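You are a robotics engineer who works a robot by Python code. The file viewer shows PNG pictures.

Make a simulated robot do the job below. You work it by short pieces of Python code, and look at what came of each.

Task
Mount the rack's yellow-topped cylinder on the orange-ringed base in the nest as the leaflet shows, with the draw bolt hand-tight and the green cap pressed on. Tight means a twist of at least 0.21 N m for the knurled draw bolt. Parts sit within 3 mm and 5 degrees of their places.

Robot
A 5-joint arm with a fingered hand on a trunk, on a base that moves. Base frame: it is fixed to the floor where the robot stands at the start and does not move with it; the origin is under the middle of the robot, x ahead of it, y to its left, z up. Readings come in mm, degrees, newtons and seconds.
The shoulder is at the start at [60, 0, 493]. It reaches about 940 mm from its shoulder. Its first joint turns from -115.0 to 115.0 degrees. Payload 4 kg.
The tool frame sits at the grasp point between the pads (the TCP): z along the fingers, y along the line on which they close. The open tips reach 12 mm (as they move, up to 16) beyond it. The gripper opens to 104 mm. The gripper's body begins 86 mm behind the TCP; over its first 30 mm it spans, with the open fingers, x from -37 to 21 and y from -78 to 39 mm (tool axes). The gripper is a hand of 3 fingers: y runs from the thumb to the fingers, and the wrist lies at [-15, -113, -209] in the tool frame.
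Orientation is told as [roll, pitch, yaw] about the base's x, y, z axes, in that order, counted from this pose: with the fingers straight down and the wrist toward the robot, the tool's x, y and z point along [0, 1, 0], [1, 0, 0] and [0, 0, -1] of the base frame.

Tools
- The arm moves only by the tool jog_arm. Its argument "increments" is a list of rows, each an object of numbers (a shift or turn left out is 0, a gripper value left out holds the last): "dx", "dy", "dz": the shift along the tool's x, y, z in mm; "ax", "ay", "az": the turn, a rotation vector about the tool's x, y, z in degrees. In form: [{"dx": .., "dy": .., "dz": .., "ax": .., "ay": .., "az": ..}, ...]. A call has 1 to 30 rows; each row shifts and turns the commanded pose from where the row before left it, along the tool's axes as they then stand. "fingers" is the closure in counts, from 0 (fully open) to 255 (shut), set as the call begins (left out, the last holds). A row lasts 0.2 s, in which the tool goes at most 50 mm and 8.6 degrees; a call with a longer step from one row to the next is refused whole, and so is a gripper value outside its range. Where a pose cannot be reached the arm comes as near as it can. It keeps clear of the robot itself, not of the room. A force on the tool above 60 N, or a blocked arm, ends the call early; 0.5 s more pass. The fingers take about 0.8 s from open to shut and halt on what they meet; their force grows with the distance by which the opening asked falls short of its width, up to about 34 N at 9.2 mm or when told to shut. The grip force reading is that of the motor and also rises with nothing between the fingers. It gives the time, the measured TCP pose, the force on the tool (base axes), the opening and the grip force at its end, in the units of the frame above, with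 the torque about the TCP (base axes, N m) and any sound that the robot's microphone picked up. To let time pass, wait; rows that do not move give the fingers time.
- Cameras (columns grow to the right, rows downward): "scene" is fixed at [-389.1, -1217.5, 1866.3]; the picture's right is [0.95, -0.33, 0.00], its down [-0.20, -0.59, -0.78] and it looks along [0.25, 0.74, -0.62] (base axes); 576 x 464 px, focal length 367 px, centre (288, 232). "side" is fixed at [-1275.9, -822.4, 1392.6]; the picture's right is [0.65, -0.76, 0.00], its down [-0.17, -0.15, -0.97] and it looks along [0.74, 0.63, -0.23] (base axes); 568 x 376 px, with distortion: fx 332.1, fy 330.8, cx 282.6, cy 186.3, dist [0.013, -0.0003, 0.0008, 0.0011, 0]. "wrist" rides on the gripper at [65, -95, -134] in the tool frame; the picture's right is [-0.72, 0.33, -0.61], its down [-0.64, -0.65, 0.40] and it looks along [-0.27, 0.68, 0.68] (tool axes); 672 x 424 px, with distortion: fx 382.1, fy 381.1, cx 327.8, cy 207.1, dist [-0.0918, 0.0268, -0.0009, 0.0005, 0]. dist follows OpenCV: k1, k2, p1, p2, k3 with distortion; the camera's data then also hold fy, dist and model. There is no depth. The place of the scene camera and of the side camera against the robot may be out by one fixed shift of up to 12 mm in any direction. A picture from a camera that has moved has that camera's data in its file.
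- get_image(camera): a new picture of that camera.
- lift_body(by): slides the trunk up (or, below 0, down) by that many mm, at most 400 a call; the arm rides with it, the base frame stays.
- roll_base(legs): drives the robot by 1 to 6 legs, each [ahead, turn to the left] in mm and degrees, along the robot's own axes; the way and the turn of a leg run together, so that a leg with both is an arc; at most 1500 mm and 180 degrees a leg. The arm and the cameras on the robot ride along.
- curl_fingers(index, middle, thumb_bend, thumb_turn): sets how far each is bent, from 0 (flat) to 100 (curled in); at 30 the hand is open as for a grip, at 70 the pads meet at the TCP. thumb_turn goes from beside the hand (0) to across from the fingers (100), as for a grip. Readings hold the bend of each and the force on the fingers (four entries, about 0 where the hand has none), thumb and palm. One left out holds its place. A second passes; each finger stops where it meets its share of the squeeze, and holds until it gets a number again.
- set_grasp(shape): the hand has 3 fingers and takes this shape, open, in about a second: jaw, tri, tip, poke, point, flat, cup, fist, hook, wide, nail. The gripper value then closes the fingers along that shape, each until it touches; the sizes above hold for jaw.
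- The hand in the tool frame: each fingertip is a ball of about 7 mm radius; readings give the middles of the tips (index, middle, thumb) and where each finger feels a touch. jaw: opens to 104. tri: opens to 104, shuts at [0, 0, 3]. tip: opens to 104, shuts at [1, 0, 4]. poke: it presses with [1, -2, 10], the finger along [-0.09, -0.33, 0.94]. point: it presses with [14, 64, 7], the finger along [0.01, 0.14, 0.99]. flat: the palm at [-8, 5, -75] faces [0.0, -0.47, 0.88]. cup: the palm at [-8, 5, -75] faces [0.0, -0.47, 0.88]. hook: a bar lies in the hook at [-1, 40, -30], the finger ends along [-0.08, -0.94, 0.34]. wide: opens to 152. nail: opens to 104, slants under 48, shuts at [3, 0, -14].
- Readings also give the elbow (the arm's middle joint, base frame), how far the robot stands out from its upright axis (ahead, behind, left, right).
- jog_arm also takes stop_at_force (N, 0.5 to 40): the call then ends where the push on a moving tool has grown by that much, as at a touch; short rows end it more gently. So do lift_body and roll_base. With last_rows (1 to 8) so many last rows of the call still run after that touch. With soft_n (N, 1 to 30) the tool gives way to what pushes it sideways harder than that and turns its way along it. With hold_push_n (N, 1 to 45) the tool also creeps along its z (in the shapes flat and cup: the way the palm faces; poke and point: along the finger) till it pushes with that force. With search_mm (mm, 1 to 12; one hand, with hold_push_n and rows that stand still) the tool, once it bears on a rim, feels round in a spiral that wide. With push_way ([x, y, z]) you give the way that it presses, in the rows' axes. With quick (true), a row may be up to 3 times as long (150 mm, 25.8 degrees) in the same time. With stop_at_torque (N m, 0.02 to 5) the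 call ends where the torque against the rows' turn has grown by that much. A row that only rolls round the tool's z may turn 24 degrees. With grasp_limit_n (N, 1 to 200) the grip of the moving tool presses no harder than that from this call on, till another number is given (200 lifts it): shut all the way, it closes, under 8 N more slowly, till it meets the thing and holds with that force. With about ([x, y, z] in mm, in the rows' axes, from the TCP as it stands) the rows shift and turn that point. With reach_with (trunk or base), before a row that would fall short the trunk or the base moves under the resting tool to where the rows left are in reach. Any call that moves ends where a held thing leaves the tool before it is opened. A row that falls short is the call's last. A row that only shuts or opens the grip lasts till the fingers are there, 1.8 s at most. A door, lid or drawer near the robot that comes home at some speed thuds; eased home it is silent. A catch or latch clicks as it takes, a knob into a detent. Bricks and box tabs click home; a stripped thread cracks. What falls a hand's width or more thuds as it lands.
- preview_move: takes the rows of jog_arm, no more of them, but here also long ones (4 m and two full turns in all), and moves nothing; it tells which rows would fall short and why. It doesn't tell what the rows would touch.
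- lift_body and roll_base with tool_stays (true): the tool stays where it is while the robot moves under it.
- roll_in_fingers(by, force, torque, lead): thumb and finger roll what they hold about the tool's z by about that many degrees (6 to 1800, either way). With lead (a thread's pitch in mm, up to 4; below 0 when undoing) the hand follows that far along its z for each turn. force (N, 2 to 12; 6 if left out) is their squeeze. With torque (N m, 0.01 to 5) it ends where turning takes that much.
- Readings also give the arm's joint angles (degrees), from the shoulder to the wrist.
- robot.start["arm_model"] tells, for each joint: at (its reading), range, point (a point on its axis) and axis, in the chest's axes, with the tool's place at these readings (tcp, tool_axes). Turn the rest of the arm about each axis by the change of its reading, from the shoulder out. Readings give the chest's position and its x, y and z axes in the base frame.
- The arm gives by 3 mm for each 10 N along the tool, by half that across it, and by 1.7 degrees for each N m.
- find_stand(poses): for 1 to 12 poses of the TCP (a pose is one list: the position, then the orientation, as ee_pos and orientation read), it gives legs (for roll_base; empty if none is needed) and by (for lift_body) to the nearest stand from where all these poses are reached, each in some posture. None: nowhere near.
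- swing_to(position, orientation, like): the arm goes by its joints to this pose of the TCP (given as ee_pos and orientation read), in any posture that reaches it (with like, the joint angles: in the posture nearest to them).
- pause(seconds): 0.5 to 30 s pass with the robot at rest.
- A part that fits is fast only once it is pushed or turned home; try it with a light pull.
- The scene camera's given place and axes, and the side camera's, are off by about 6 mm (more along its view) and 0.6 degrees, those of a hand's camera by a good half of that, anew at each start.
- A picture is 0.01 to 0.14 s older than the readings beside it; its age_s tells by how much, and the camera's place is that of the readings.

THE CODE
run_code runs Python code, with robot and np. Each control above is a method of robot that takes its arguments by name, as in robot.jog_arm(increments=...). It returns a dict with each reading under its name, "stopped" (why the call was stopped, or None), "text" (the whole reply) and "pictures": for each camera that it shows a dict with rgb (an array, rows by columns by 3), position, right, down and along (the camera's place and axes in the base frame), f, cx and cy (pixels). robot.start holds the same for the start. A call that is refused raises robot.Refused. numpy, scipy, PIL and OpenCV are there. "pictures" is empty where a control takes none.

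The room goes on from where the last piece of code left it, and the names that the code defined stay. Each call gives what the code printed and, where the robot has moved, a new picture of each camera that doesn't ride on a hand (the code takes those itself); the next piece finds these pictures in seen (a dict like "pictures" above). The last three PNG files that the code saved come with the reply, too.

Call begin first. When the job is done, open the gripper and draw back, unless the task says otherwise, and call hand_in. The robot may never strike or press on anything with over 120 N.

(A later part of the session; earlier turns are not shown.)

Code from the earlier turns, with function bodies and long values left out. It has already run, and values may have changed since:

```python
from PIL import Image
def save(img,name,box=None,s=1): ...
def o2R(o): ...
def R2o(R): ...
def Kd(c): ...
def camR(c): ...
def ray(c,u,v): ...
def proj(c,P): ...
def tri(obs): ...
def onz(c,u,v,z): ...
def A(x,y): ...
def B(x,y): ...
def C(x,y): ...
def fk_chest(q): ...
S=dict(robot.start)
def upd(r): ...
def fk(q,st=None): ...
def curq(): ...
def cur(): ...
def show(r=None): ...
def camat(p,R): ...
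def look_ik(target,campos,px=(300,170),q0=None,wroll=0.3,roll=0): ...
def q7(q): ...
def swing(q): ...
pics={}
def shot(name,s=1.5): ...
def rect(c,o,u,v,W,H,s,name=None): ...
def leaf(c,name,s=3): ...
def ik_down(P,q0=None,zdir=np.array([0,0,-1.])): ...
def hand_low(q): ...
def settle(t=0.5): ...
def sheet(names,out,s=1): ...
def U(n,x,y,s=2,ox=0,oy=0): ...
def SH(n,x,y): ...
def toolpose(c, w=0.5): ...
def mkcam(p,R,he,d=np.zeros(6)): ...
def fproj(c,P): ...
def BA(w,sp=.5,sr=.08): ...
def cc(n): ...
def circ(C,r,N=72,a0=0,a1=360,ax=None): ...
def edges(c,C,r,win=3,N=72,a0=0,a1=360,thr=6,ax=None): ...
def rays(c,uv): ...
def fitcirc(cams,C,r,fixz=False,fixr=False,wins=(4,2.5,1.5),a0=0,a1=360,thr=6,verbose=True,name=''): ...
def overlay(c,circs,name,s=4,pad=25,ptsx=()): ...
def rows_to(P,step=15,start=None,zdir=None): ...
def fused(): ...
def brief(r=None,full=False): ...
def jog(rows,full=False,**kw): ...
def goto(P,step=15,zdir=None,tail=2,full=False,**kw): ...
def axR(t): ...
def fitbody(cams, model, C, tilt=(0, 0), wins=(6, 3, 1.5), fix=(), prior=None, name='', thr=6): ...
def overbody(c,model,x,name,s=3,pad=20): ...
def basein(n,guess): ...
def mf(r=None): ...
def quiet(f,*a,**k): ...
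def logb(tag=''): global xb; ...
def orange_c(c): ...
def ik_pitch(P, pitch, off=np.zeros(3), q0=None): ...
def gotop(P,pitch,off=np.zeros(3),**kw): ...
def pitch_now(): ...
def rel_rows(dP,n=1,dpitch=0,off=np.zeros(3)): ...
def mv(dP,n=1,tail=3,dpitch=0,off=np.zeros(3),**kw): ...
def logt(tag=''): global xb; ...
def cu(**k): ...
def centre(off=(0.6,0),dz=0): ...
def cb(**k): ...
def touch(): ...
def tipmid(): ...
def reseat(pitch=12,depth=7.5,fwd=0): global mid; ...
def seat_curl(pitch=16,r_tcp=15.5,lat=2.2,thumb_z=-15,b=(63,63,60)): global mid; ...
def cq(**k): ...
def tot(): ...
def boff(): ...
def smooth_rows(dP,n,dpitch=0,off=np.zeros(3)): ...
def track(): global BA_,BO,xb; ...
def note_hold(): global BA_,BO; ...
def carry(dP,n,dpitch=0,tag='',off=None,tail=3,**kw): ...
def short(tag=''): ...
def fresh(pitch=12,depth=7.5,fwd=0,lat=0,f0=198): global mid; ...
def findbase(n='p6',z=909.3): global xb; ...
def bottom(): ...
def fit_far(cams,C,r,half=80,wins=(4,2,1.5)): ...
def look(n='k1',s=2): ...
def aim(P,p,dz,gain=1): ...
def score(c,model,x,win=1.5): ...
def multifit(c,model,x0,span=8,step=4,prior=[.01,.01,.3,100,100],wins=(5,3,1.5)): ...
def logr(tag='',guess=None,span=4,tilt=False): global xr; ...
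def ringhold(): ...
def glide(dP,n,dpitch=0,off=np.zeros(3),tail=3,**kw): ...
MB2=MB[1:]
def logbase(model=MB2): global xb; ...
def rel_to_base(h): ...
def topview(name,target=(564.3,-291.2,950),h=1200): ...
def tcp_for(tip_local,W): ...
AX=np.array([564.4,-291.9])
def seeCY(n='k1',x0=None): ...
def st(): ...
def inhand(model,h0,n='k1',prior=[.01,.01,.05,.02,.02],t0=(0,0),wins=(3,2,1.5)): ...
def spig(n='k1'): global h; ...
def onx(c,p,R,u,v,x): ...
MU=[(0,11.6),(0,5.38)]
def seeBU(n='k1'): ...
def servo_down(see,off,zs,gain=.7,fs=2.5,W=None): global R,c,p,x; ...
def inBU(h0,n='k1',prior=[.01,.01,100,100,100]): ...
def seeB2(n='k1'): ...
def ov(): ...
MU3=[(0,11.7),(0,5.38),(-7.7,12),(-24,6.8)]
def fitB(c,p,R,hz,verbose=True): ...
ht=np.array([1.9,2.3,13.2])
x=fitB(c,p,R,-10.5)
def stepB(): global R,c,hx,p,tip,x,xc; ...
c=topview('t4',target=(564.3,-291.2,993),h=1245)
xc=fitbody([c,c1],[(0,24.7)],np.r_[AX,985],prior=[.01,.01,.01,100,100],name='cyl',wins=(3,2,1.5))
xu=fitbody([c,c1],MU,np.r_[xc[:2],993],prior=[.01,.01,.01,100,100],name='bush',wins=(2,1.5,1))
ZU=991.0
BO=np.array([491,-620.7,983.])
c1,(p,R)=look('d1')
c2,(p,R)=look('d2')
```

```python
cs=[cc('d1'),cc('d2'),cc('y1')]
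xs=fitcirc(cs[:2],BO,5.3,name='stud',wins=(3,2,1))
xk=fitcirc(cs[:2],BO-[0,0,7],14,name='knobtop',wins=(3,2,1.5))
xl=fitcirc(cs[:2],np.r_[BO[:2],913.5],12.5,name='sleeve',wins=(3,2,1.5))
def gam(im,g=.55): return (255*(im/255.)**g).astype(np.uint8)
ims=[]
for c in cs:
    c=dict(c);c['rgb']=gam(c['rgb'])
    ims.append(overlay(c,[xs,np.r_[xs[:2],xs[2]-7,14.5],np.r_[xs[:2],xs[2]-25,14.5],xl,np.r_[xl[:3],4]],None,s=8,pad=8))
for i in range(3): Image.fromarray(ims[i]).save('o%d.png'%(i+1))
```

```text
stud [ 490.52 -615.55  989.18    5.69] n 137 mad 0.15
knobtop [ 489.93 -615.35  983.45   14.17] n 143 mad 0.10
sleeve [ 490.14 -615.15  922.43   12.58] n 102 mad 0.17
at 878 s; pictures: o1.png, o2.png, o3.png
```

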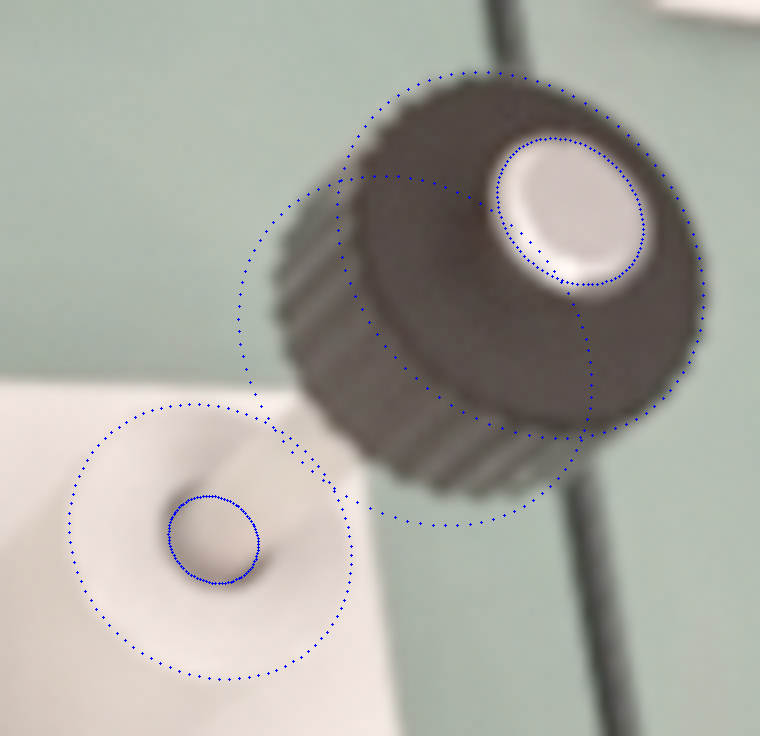

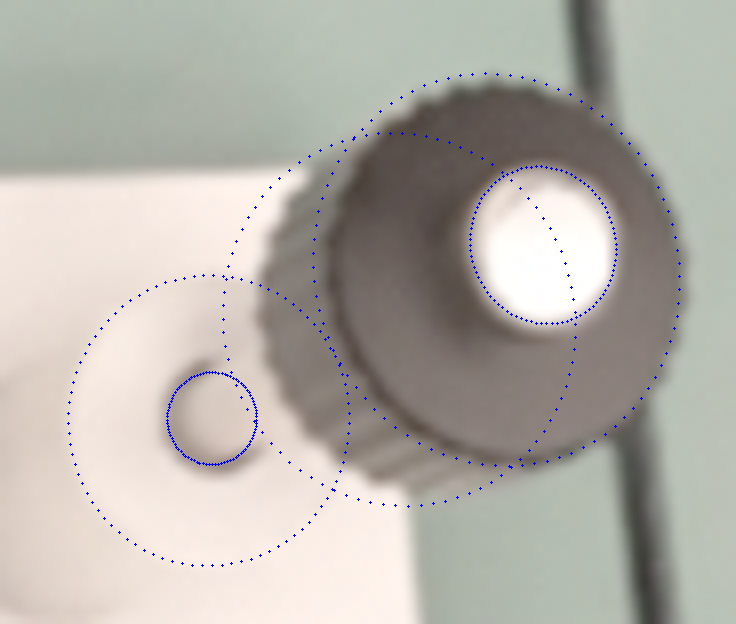

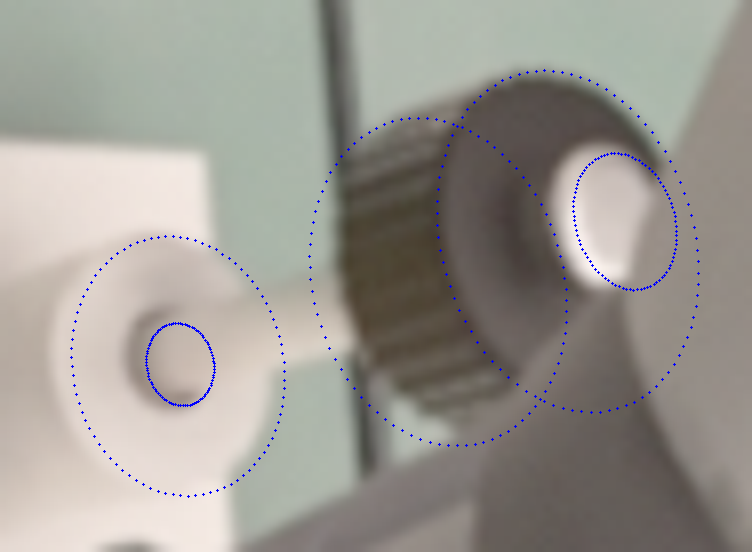

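```python
q=look_ik(np.array([491,-620,960.]),np.array([400,-480,1080.]),px=(180,200),wroll=.5,roll=0,q0=curq())
print(q,hand_low(q),fk(q)[0],camat(*fk(q))['position'])
q2=look_ik(np.array([491,-620,960.]),np.array([488,-617,1230.]),px=(200,200),wroll=.5,roll=-65,q0=[15,20,80,50,-65])
print(q2,hand_low(q2),fk(q2)[0],camat(*fk(q2))['position'])
```

```text
[ 28.853  20.913 114.443 -14.614   1.377] (np.float64(953.2896458328198), np.float64(172.00786341096725)) [ 415.117 -628.153  989.788] [ 411.218 -474.113 1080.15 ]
[ 25.334  63.892  12.317  92.219 -27.835] (np.float64(1015.4979291572489), np.float64(134.966690594944)) [ 456.674 -662.049 1060.674] [ 479.158 -580.304 1217.903]
at 878 s; pictures: none, as the robot has not moved
```

```python
for nm,C,r in [('stud',[490.7,-618,986],5.7),('knob',[490.3,-618,980],14.2),('sleeve',[490.3,-618,917],12.5)]:
    # per-view rays through the fitted centres
    O=[];Wd=[]
    for c in cs:
        s,x=multifit(c,[(0,r)],np.r_[C,0,0],span=3,step=1.5,prior=[.01,.01,100,100,100],wins=(2,1.5,1))
        O.append(c['position']);w=x[:3]-c['position'];Wd.append(w/np.linalg.norm(w))
    A=sum(np.eye(3)-np.outer(w,w) for w in Wd);b=sum((np.eye(3)-np.outer(w,w))@o for w,o in zip(Wd,O))
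    P=np.linalg.solve(A,b);print(nm,P,[np.linalg.norm(np.cross(P-o,w)).round(2) for w,o in zip(Wd,O)])
    fitcirc(cs,P,r,name=nm,wins=(2,1.5,1))
```

```text
stud [ 491.078 -617.517  985.855] [np.float64(0.65), np.float64(0.54), np.float64(0.52)]
stud [ 490.6  -615.79  988.76    5.73] n 162 mad 0.21
knob [ 490.344 -616.138  982.047] [np.float64(0.17), np.float64(0.37), np.float64(0.29)]
knob [ 490.02 -615.6   982.99   14.2 ] n 173 mad 0.14
sleeve [ 490.812 -617.342  916.572] [np.float64(0.56), np.float64(0.7), np.float64(0.51)]
sleeve [ 490.56 -618.32  915.37   13.03] n 154 mad 0.22
at 878 s; pictures: none, as the robot has not moved
```

```python
BO=np.array([490.7,-617.2,986.])
MK=[(0,5.7),(-5.8,14.1)]
def seeBO(n='k1',pz=100):
    c,(p,R)=look(n)
    s,x=multifit(c,MK,np.r_[BO,0,0],span=2,step=2,prior=[.01,.01,pz,100,100],wins=(2,1.5,1))
    print('p',p.round(1),R2o(R).round(1),'bolt',x[:3].round(1),'in tool',((x[:3]-p)@R).round(1),'score %.2f'%s,mf(),touch())
    return c,p,R,x
quiet(goto,BO+[0,0,50],step=10);settle()
c,p,R,x=seeBO('d3')
k=[]
for z in (1015,1000,990):
    servo_down(seeBO,[0.3,0],(z,));pics['d%d'%z]=pics['k1'];k.append(cc('d%d'%z))
print(fitbody(k+cs+[cc('d3')],MK,BO,prior=[.01,.01,.01,100,100],wins=(2,1.5,1)))
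c=dict(c);c['rgb']=gam(c['rgb'])
overbody(c,MK+[(-20,14.1)],x,'o1.png',s=10,pad=12)
```

```text
p [ 490.4 -618.2 1035.5] [  0.    0.  -56.8] bolt [ 491.1 -618.2  986. ] in tool [ 0.5  0.4 49.5] score 84.00 [-0.05  0.24 -0.11] []
p [ 491.3 -617.5 1015.8] [  0.   -0.  -56.8] bolt [ 491.3 -617.7  986. ] in tool [-0.1  0.2 29.8] score 81.00 [-0.04  0.02 -0.41] []
p [ 491.  -618.3  999.9] [ -0.    0.  -56.8] bolt [ 490.8 -617.9  986. ] in tool [ 0.1 -0.4 13.9] score 83.00 [ 0.01 -0.19 -0.48] []
p [ 491.1 -617.2  990. ] [  0.    0.  -56.8] bolt [ 491.6 -617.7  986. ] in tool [0.2 0.8 4. ] score 88.00 [-0.21 -0.19  0.17] []
 [ 490.84 -617.13  986.93   -0.      0.  ] n 747 mad 0.25
[ 490.843 -617.13   986.929   -0.       0.   ]
at 886 s; pictures: scene, side, d3.png, k1.png, o1.png
```

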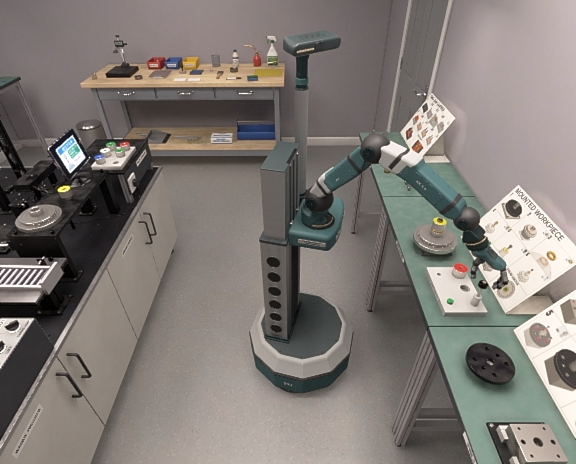

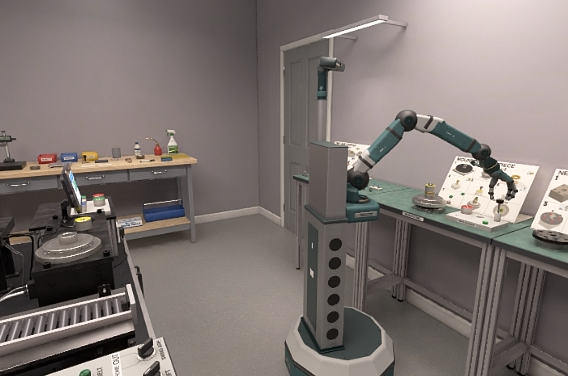

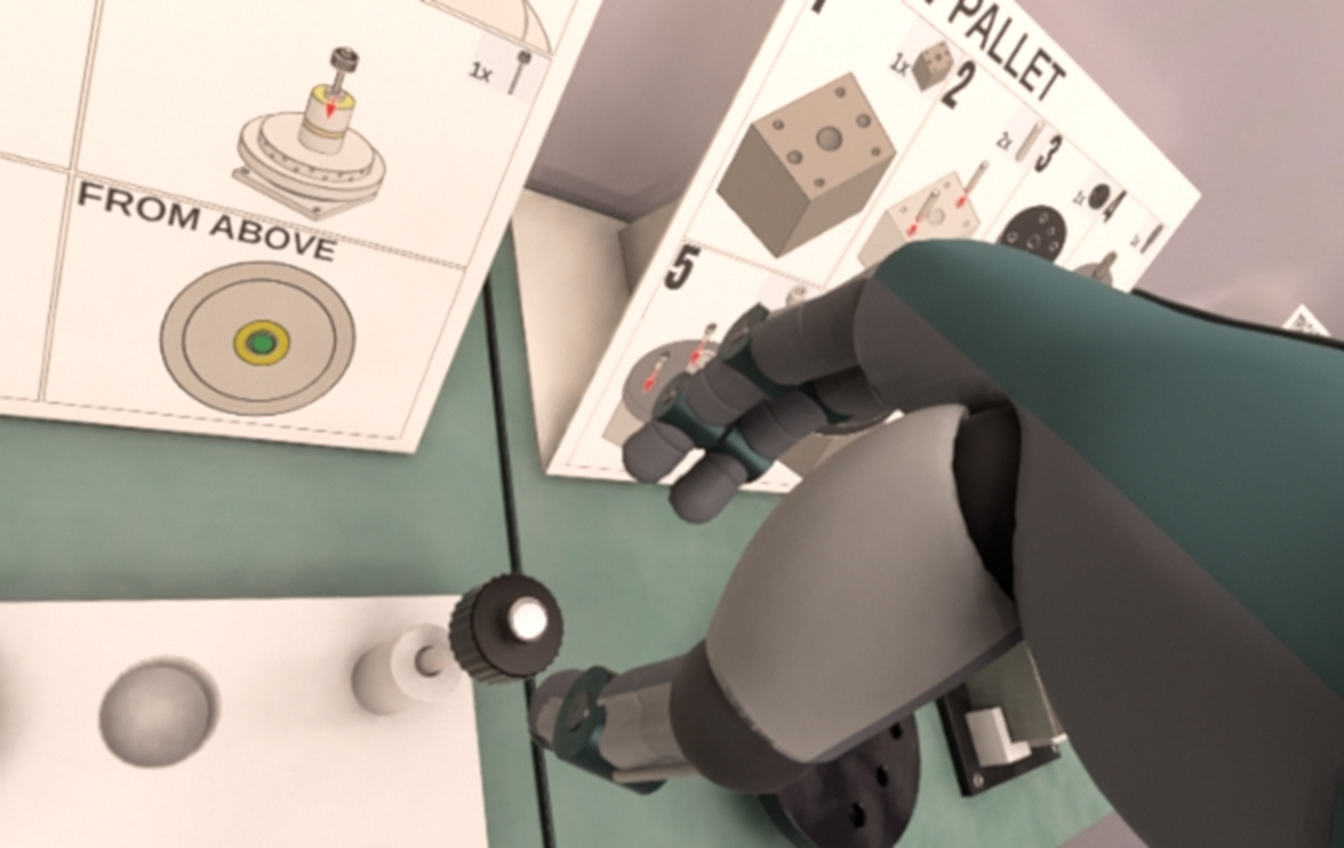

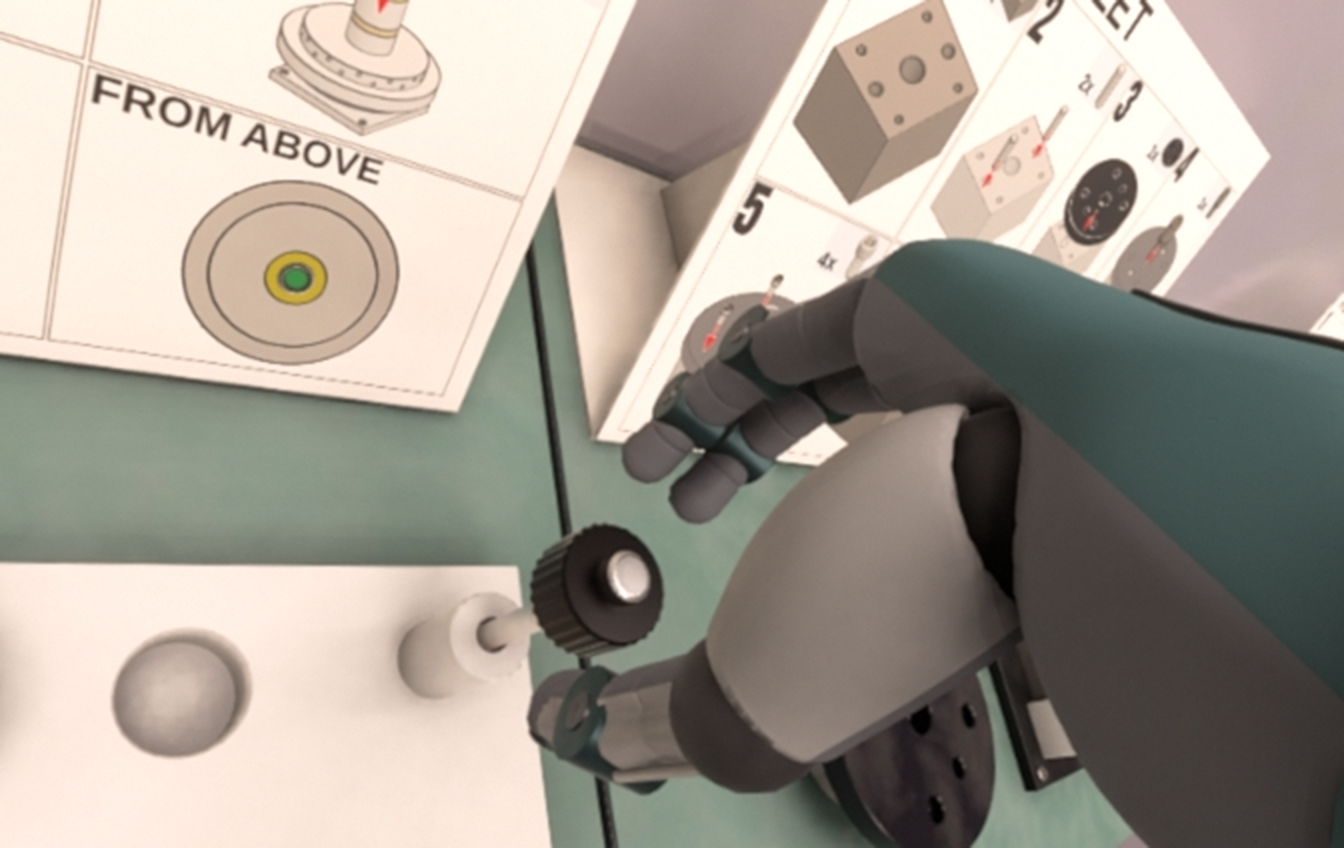

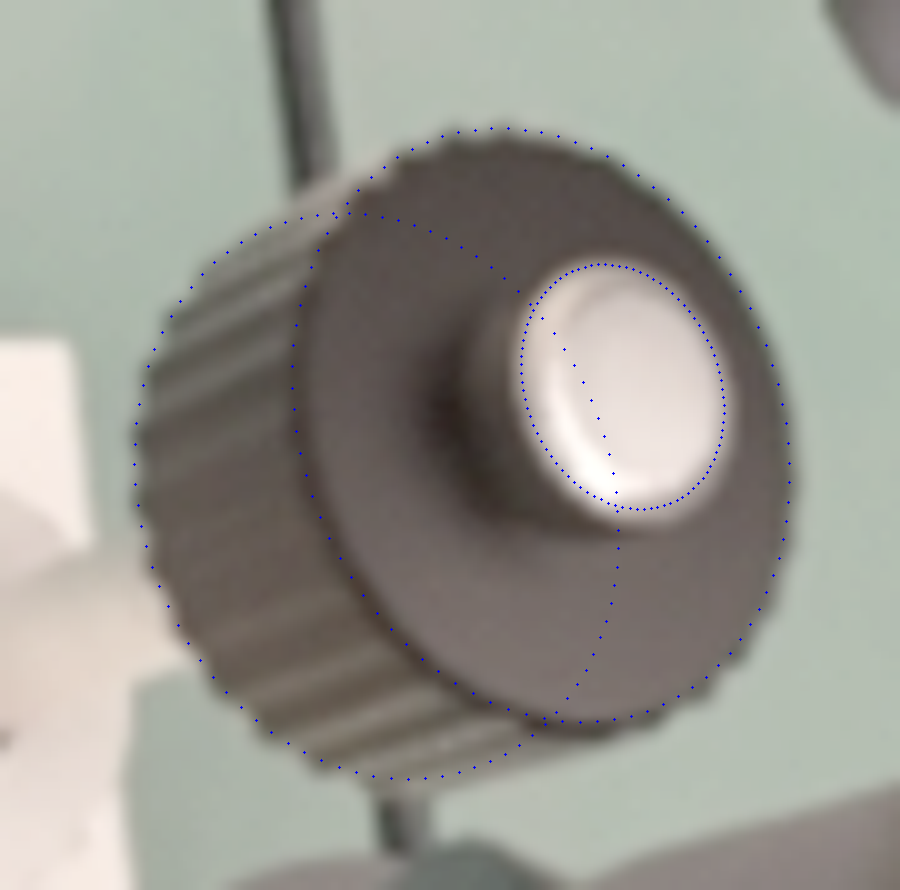

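```python
BO=np.array([490.8,-617.2,986.5])
c,p,R,x=seeBO()
servo_down(seeBO,[0.3,0],(982,977))
for i in range(2):
    e=(x[:3]-p)@R
    if np.hypot(e[0]-.3,e[1])<0.8 and abs(p[2]-977)<1.2: break
    servo_down(seeBO,[0.3,0],(977,),gain=.6)
mv([0,0,0],tail=6,fingers=255,grasp_limit_n=5);settle();st()
c,p,R,x=seeBO()
mv([0,0,0],tail=4,fingers=255,grasp_limit_n=14);settle();st()
c,p,R,x=seeBO('g1')
```

```text
p [ 491.1 -617.2  990. ] [  0.    0.  -56.8] bolt [ 491.6 -617.3  986.5] in tool [0.3 0.4 3.5] score 89.00 [-0.21 -0.19  0.17] []
p [ 490.  -618.8  980.8] [ -0.    0.  -56.9] bolt [ 490.5 -616.1  986.5] in tool [ 1.8 -2.  -5.7] score 98.00 [-0.14  0.21  0.43] []
p [ 491.3 -617.5  978.4] [  0.   -0.  -56.8] bolt [ 491.4 -617.6  986.5] in tool [ 0.1  0.1 -8.1] score 87.00 [ 0.17 -0.22  0.13] []
p [ 490.7 -617.8  977.3] [  0.1  -0.  -56.9] bolt [ 490.7 -617.8  986.5] in tool [ 0.  -0.  -9.2] score 94.00 [-0.05  0.    0.02] []
  p [490.7, -617.7, 977.0] F [-0.03 -0.47 -0.04] M [-0.02, -0.01, 0.02] gap 23.3 ['finger forces: [2.4, 3.3, 0.0, 0.1, 5.3, 0.0]', 'fingertips: [[8.9, 17.0, 3.8], [-8.8, 18.6, 3.9], [0.1, -21.5, 2.9]]', 'touch: [[5.1, 12.8, 3.8], [-6.7, 13.5, 3.7], [-0.2, -14.7, 2.7]]'] None
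p [ 490.6 -618.   977.2] [  0.1  -0.1 -56.8] bolt [ 489.9 -616.3  986.5] in tool [ 0.3 -1.8 -9.3] score 70.00 [-0.03 -0.47 -0.04] ['touch: [[5.1, 12.8, 3.8], [-6.7, 13.5, 3.7], [-0.2, -14.7, 2.7]]']
  p [490.9, -617.7, 976.9] F [ 0.76 -0.37  0.32] M [-0.01, -0.01, 0.03] gap 21.6 ['finger forces: [7.0, 7.7, 0.1, 0.1, 12.8, 0.0]', 'fingertips: [[8.9, 17.0, 3.8], [-8.2, 18.5, 3.8], [0.9, -19.9, 2.7]]', 'touch: [[6.5, 12.6, 4.0], [-5.8, 14.6, 4.4], [0.3, -15.1, 2.7]]'] None
p [ 490.8 -618.   977. ] [  0.1  -0.1 -56.9] bolt [ 490.3 -616.3  986.5] in tool [ 0.4 -1.7 -9.5] score 72.00 [ 0.76 -0.37  0.32] ['touch: [[6.5, 12.6, 4.0], [-5.8, 14.6, 4.4], [0.3, -15.1, 2.7]]']
at 896 s; pictures: scene, side, k1.png, g1.png
```

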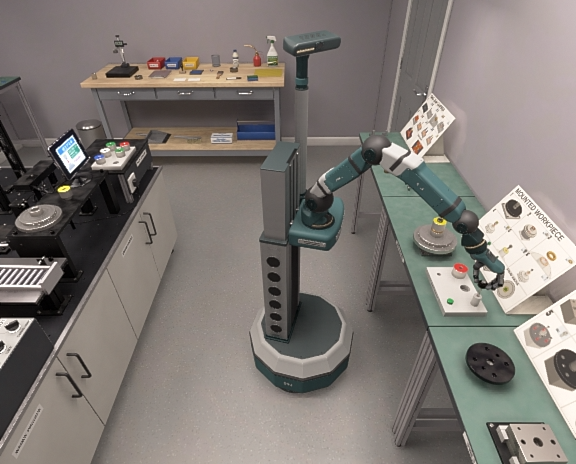

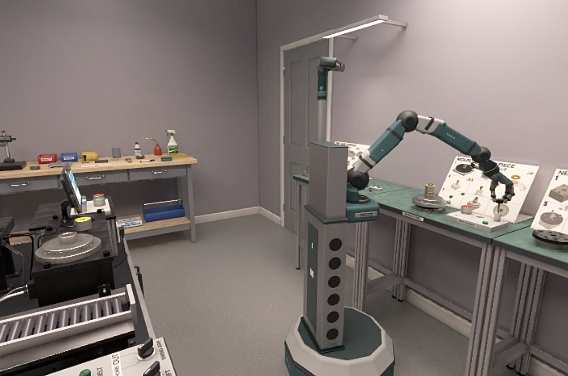

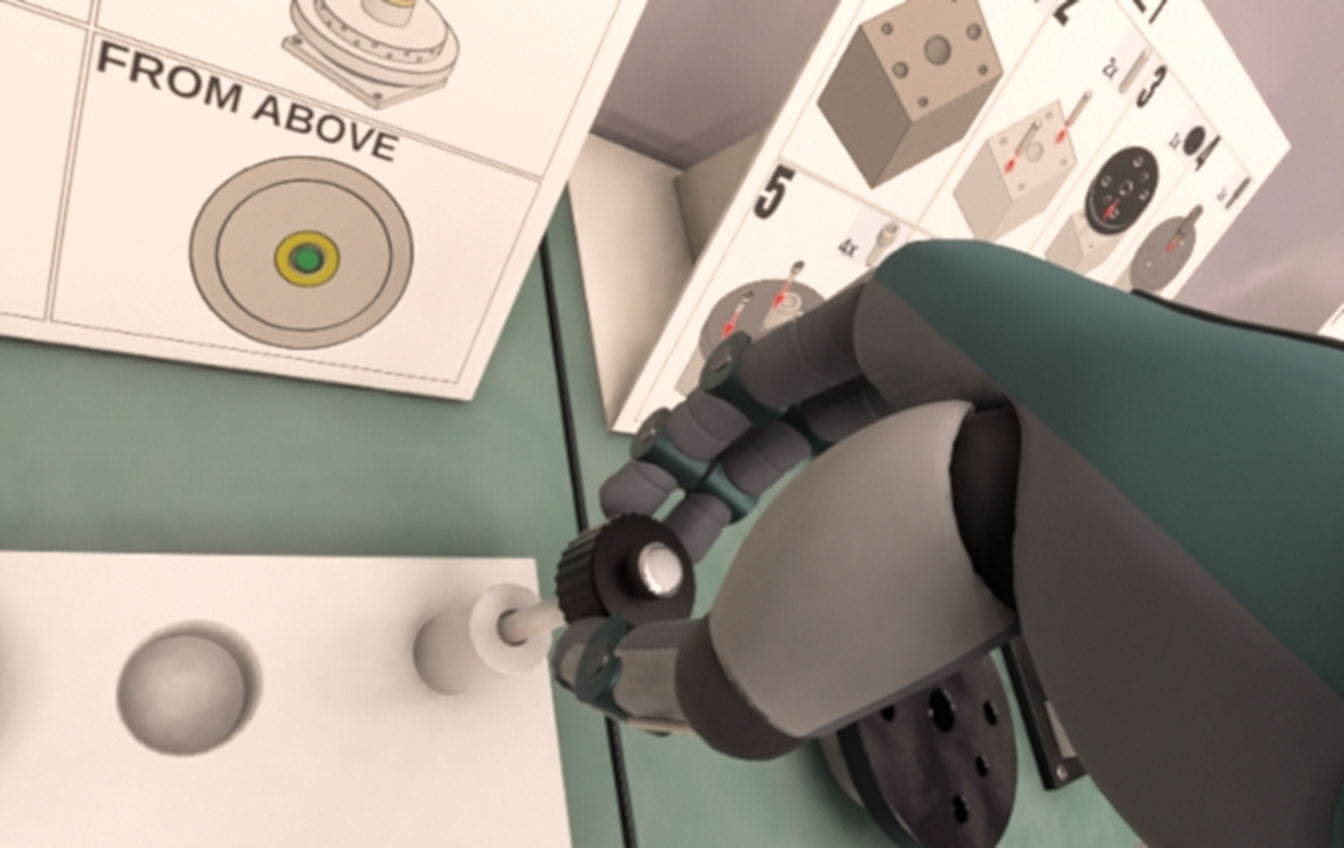

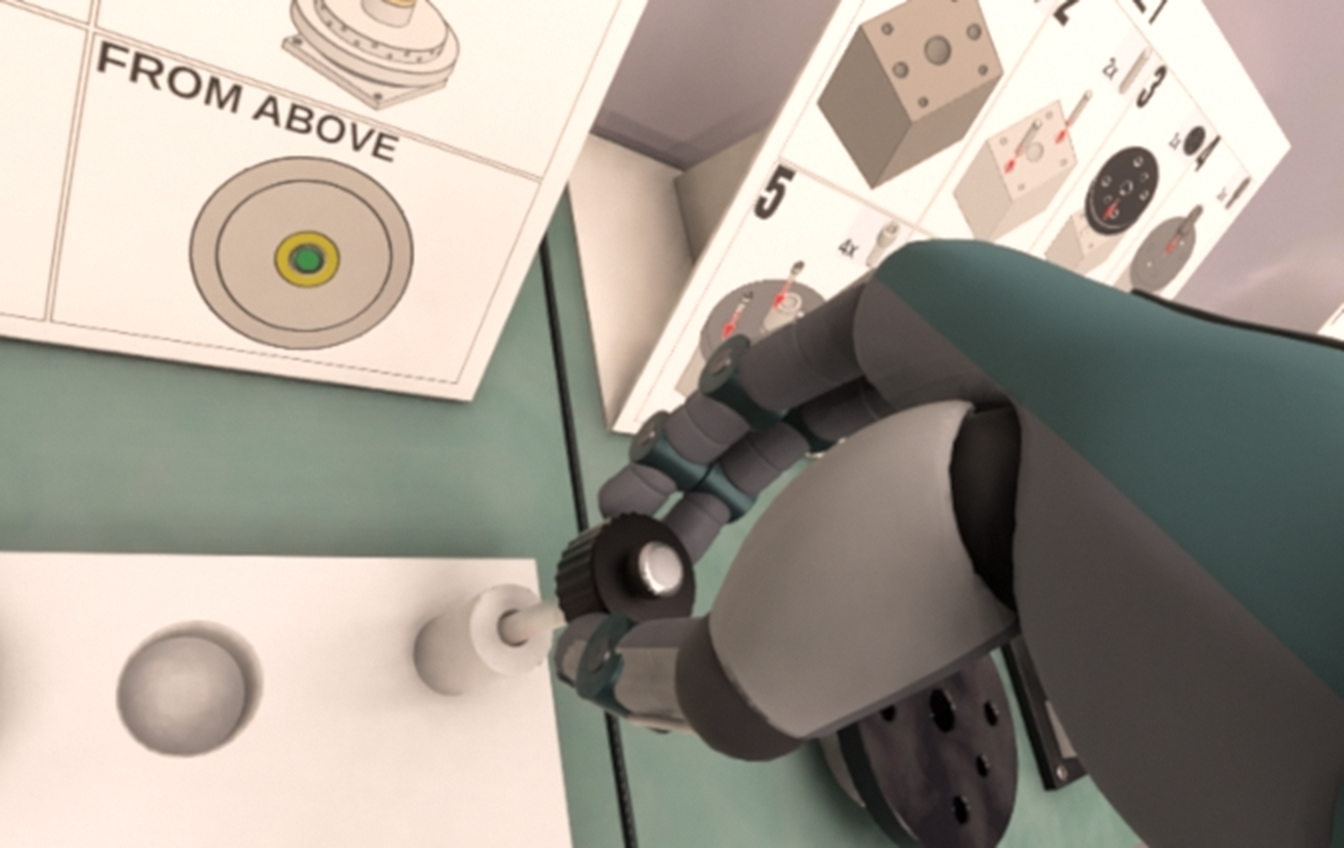

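```python
hk=np.array([0.4,-1.7,-9.5]);P0=p.copy()
for i in range(8):
    p,R=fused()
    glide(np.r_[np.clip((P0[:2]-p[:2])*.5,-.6,.6),8],3)
    c,(p,R)=look('u%d'%i)
    x=quiet(fitbody,[c],MK,p+R@hk,prior=[.01,.01,100,100,100],wins=(2,1.5,1))
    print(p.round(1),((x[:3]-p)@R).round(1),mf(),S['finger_gap'],S['stopped'])
    if S['stopped'] or mf()[2]<-3: break
ims=[pics['u%d'%j]['rgb'][270:370,200:320] for j in range(i+1)]
ims+= [ims[-1]*0]*(8-len(ims))
Image.fromarray(np.vstack([np.hstack(ims[:4]),np.hstack(ims[4:])])).resize((1440,600),Image.BICUBIC).save('o1.png')
```

```text
[ 490.9 -617.5  984.6] [ 0.5 -1.8 -9.5] [ 0.4  -0.45 -1.59] 21.6 None
[ 491.2 -617.5  992.8] [ 0.5 -1.8 -9.5] [-0.26  0.01 -1.16] 21.7 None
[ 491.4 -617.  1000.3] [ 0.5 -1.8 -9.5] [ 0.22  0.11 -0.93] 21.7 None
[ 491.5 -618.2 1008.4] [ 0.5 -1.8 -9.5] [-0.05 -0.04 -1.53] 21.7 None
[ 490.5 -617.9 1017.1] [ 0.5 -1.8 -9.5] [ 0.12 -0.19 -1.22] 21.7 None
[ 490.8 -618.5 1025.4] [ 0.5 -1.8 -9.5] [-0.19 -0.21 -1.03] 21.7 None
[ 490.6 -617.7 1033.3] [ 0.5 -1.9 -9.5] [ 0.35  0.34 -1.3 ] 21.7 None
[ 490.7 -618.1 1041.1] [ 0.5 -1.8 -9.5] [-0.03  0.1  -1.24] 21.7 None
at 906 s; pictures: scene, side, u6.png, u7.png, o1.png
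```

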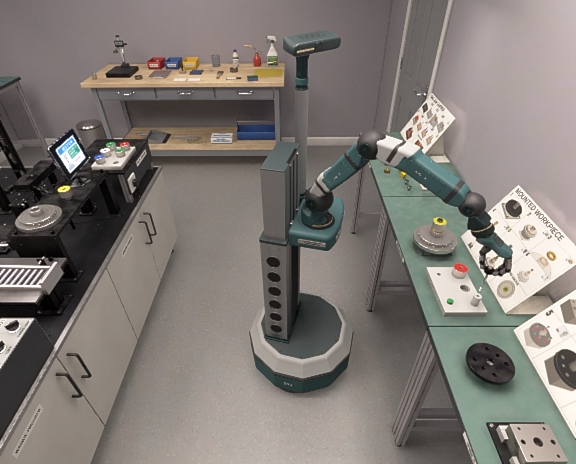

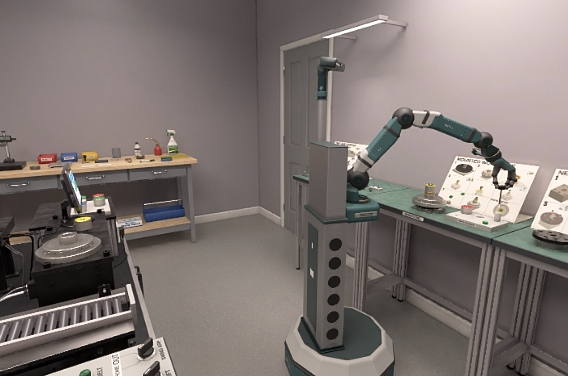

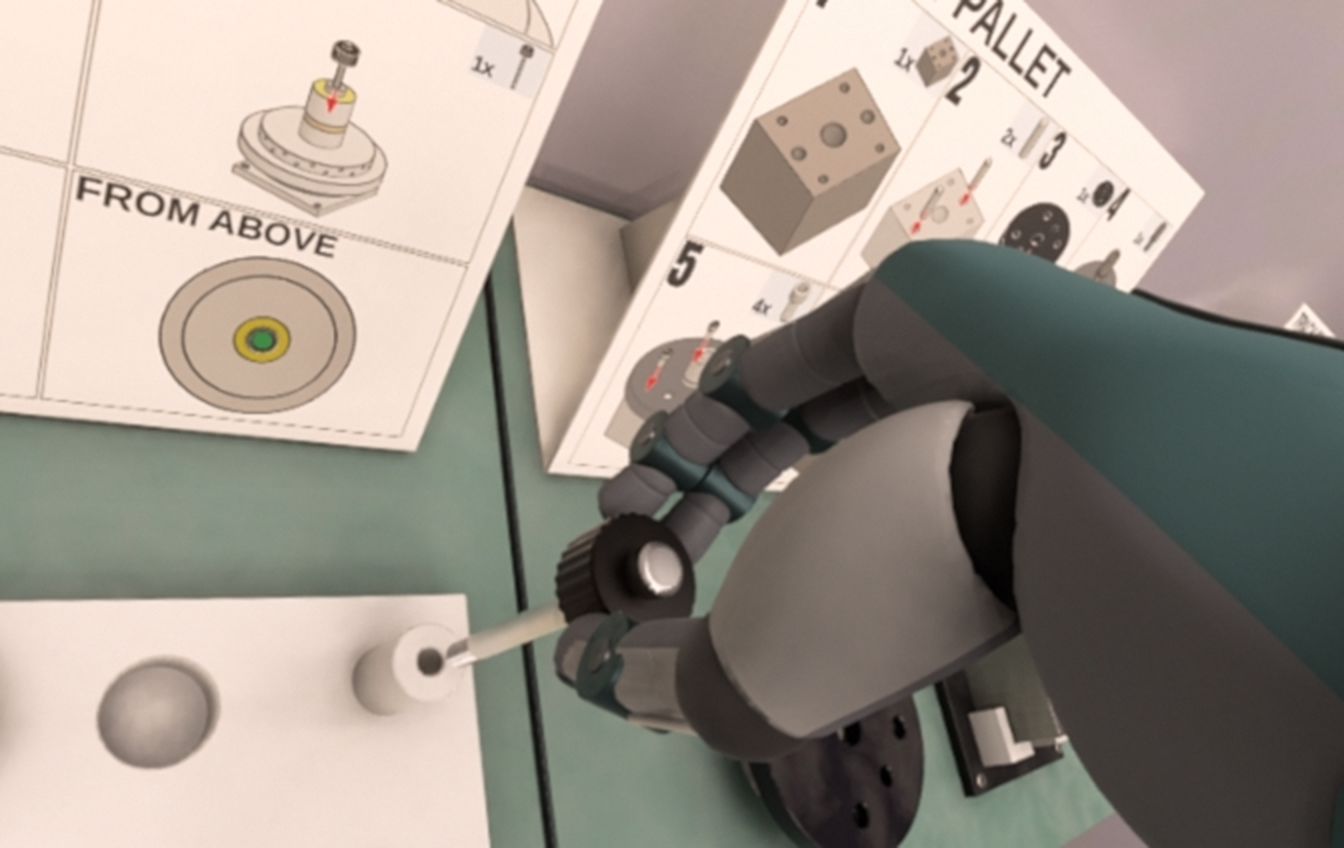

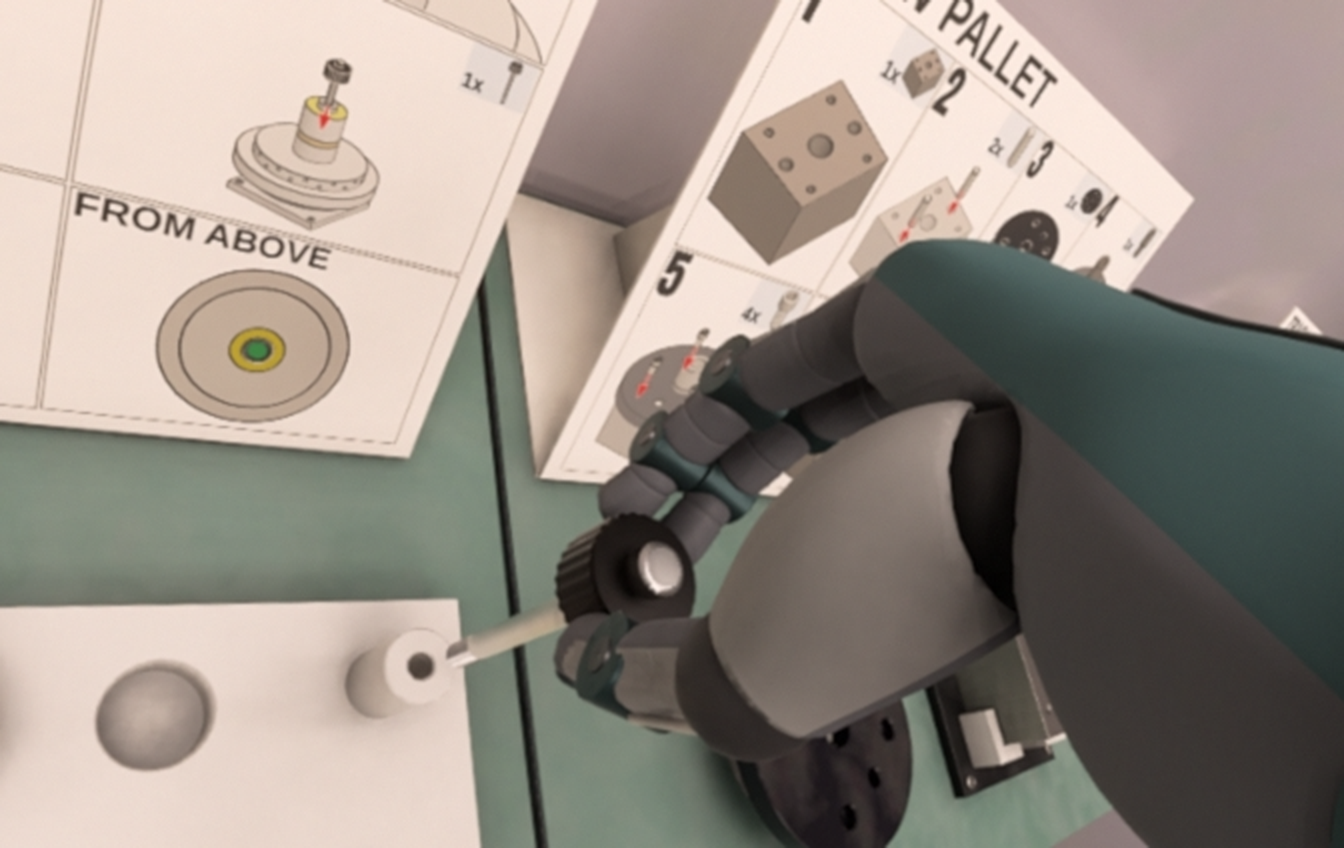

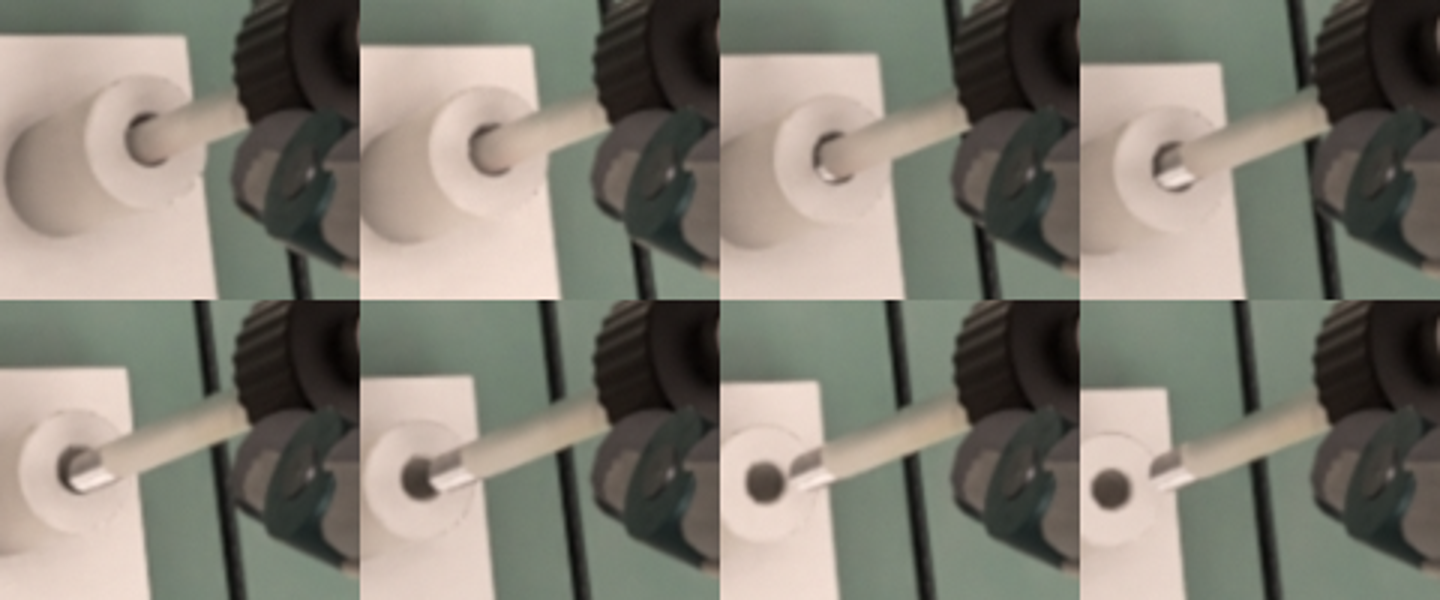

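```python
us=[cc('u%d'%i) for i in range(8)]
xh=fitcirc(us[6:],np.array([490.6,-617.8,915.5]),4.8,fixz=True,name='hole',wins=(2,1.5,1))
xl=fitcirc(us+cs+[cc('d3'),cc('d990')],np.array([490.6,-617.8,915.5]),12.9,name='sleeve',wins=(2,1.5,1))
for i in (2,3,4,5,6,7):
    p,R=toolpose(pics['u%d'%i]);x=quiet(fitcirc,[us[i]],np.r_[xl[:3]],xl[3],fixz=True,fixr=True,wins=(2,1.5,1));print(i,((x[:3]-p)@R).round(2))
glide([0,0,95],10);p,R=fused()
glide(np.r_[(np.array([520,-400])-p[:2]),0],14);settle();st()
c,(p,R)=look('k1')
Image.fromarray(c['rgb'][270:350,210:330]).resize((1440,960),Image.BICUBIC).save('o1.png')
```

```text
hole [ 490.77 -618.53  915.5     4.53] n 144 mad 0.06
sleeve [ 490.72 -620.56  912.2    13.18] n 631 mad 0.21
2 [-2.36  2.2  88.11]
3 [-1.97  1.34 96.18]
4 [ -1.67   2.34 104.9 ]
5 [ -1.93   1.93 113.17]
6 [ -1.31   2.25 121.1 ]
7 [ -1.83   1.43 128.87]
  p [520.5, -400.9, 1135.7] F [ 0.3  -0.24 -1.43] M [0.0, -0.01, 0.0] gap 20.6 ['finger forces: [5.5, 7.3, 0.0, 0.0, 13.0, 0.0]', 'fingertips: [[8.9, 16.2, 4.3], [-10.3, 16.8, 4.7], [-0.4, -20.9, 2.8]]', 'touch: [[7.7, 11.7, 3.7], [-7.7, 13.7, 3.5], [-1.6, -16.1, 2.7]]'] None
at 913 s; pictures: scene, side, k1.png, o1.png
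```

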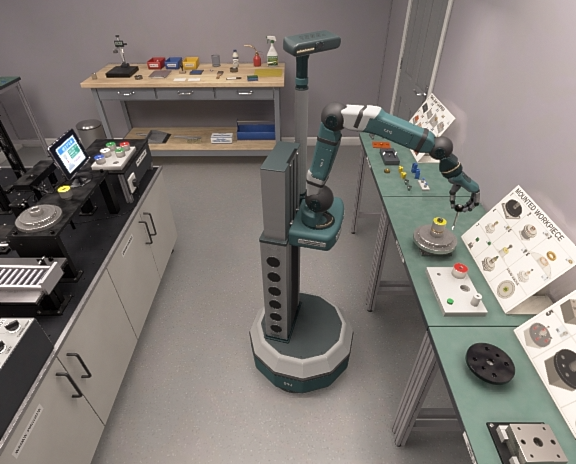

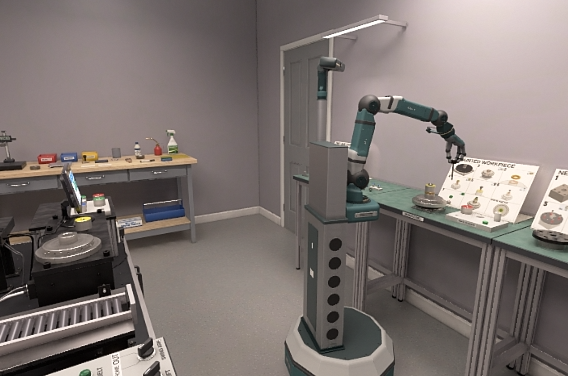

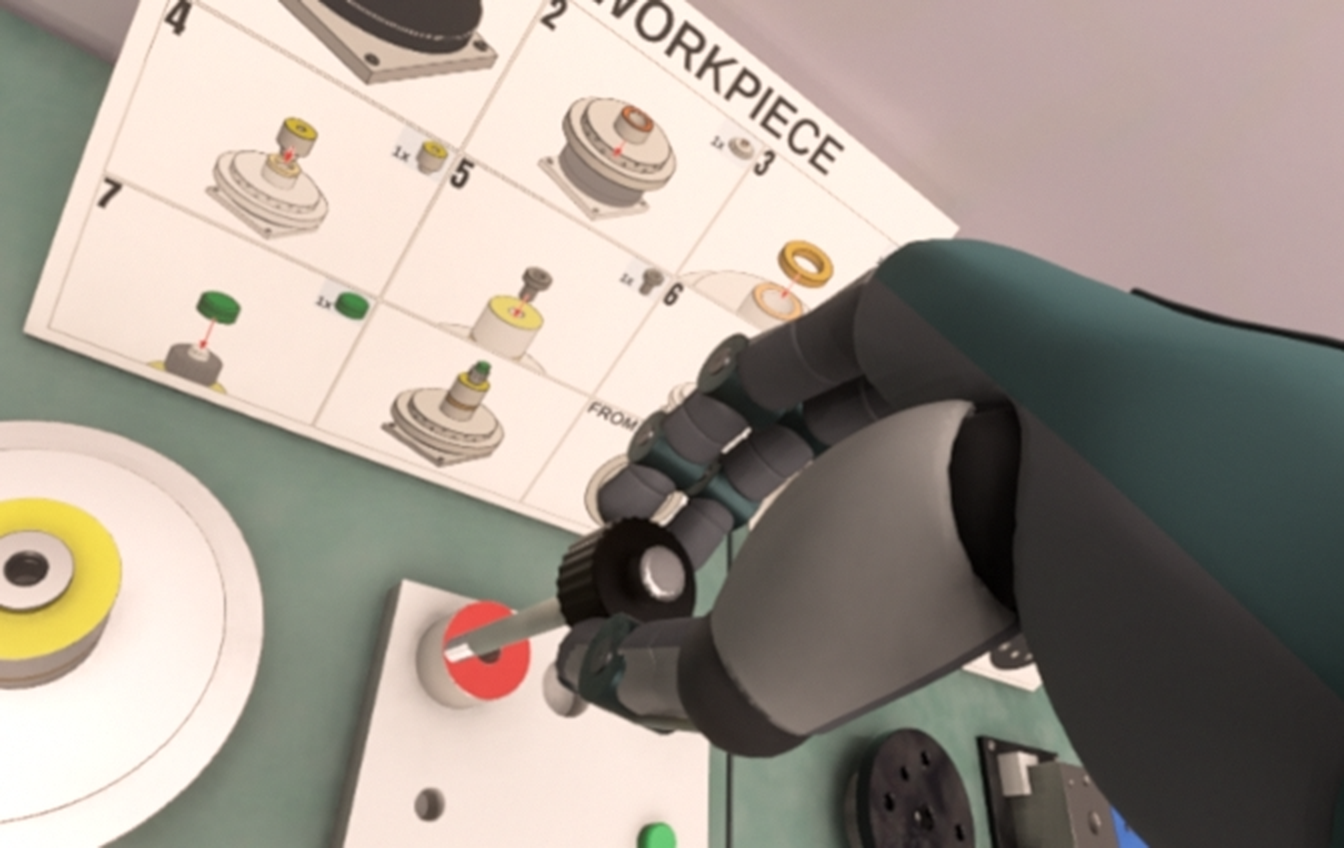

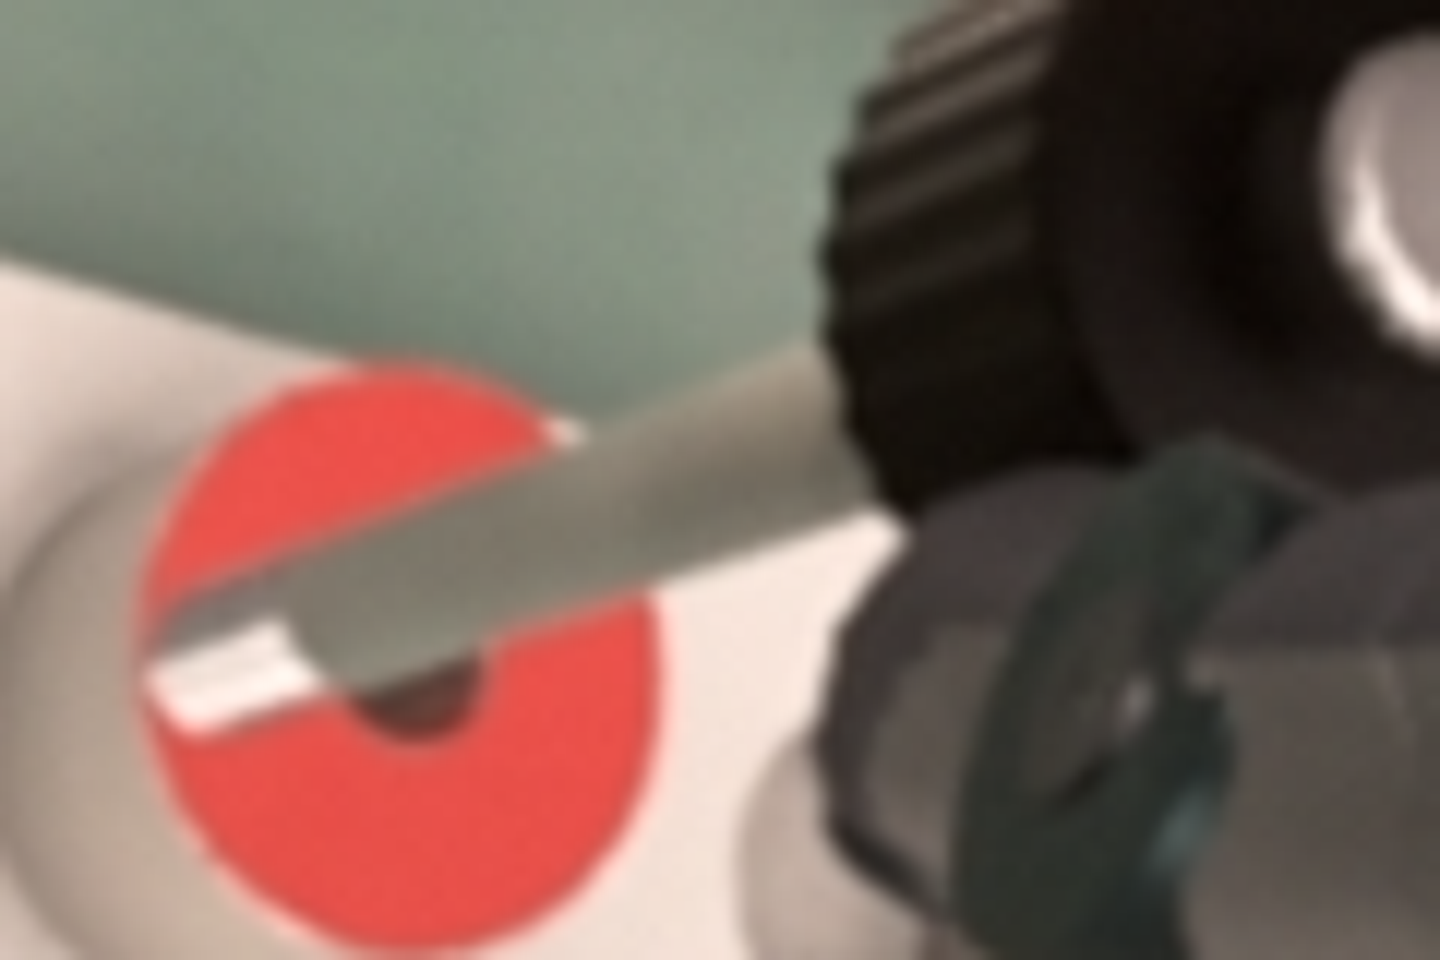

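```python
htip=np.array([0,0,103.])
d=np.r_[AX,1013]-(p+R@htip)
glide(d,16);settle();st()
def seeU(n='k1'):
    c,(p,R)=look(n)
    s,xc=multifit(c,[(-6,24.7),(0,11.6)],np.r_[AX,ZU,0,0],span=2,step=2,prior=[.01,.01,100,100,100],wins=(2,1.5,1))
    return c,p,R,xc
c,p,R,xc=seeU()
def fittip(c,p,R,z=103,h0=None):
    best=None
    for dx in np.arange(-3,3.1,1.5):
        for dy in np.arange(-3,3.1,1.5):
            P=p+R@(np.array([dx,dy,z])+(0 if h0 is None else np.r_[h0[:2],0]))
            ang=np.degrees(np.arctan2(*(c['position']-P)[1::-1]))
            M=[(0,3.7,ang-100,ang+100)]
            try: x=quiet(fitbody,[c],M,P,prior=[.01,.01,100,100,100],wins=(1.5,1,.8),thr=4)
            except Exception: continue
            print(dx,dy,((x[:3]-p)@R).round(1))
def showtip(c,p,R,h,xc,name='o1.png'):
    T=p+R@h;K=p+R@hk;ax=(K-T)/np.linalg.norm(K-T)
    return overlay(c,[np.r_[T,3.7],np.r_[T+ax*17,4],np.r_[T+ax*50,4],np.r_[xc[:3],5.38],np.r_[xc[:3],11.6]],name,s=14,pad=8)
print(xc,(xc[:3]-p)@R)
showtip(c,p,R,htip,xc);
```

```text
p [563.1, -291.3, 1116.1] F [ 0.18 -0.07 -1.05] M [-0.02, -0.03, 0.02] gap 20.5 ['finger forces: [5.9, 7.3, 0.1, 0.1, 13.2, 0.0]', 'fingertips: [[8.9, 16.2, 4.3], [-10.3, 16.8, 4.7], [-0.4, -20.9, 2.8]]', 'touch: [[7.1, 12.6, 3.7], [-7.6, 12.3, 4.2], [-1.0, -14.8, 2.9]]'] None
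[ 564.334 -290.963  991.       0.       0.   ] [  1.308   0.425 124.725]
at 917 s; pictures: scene, side, k1.png, o1.png
```

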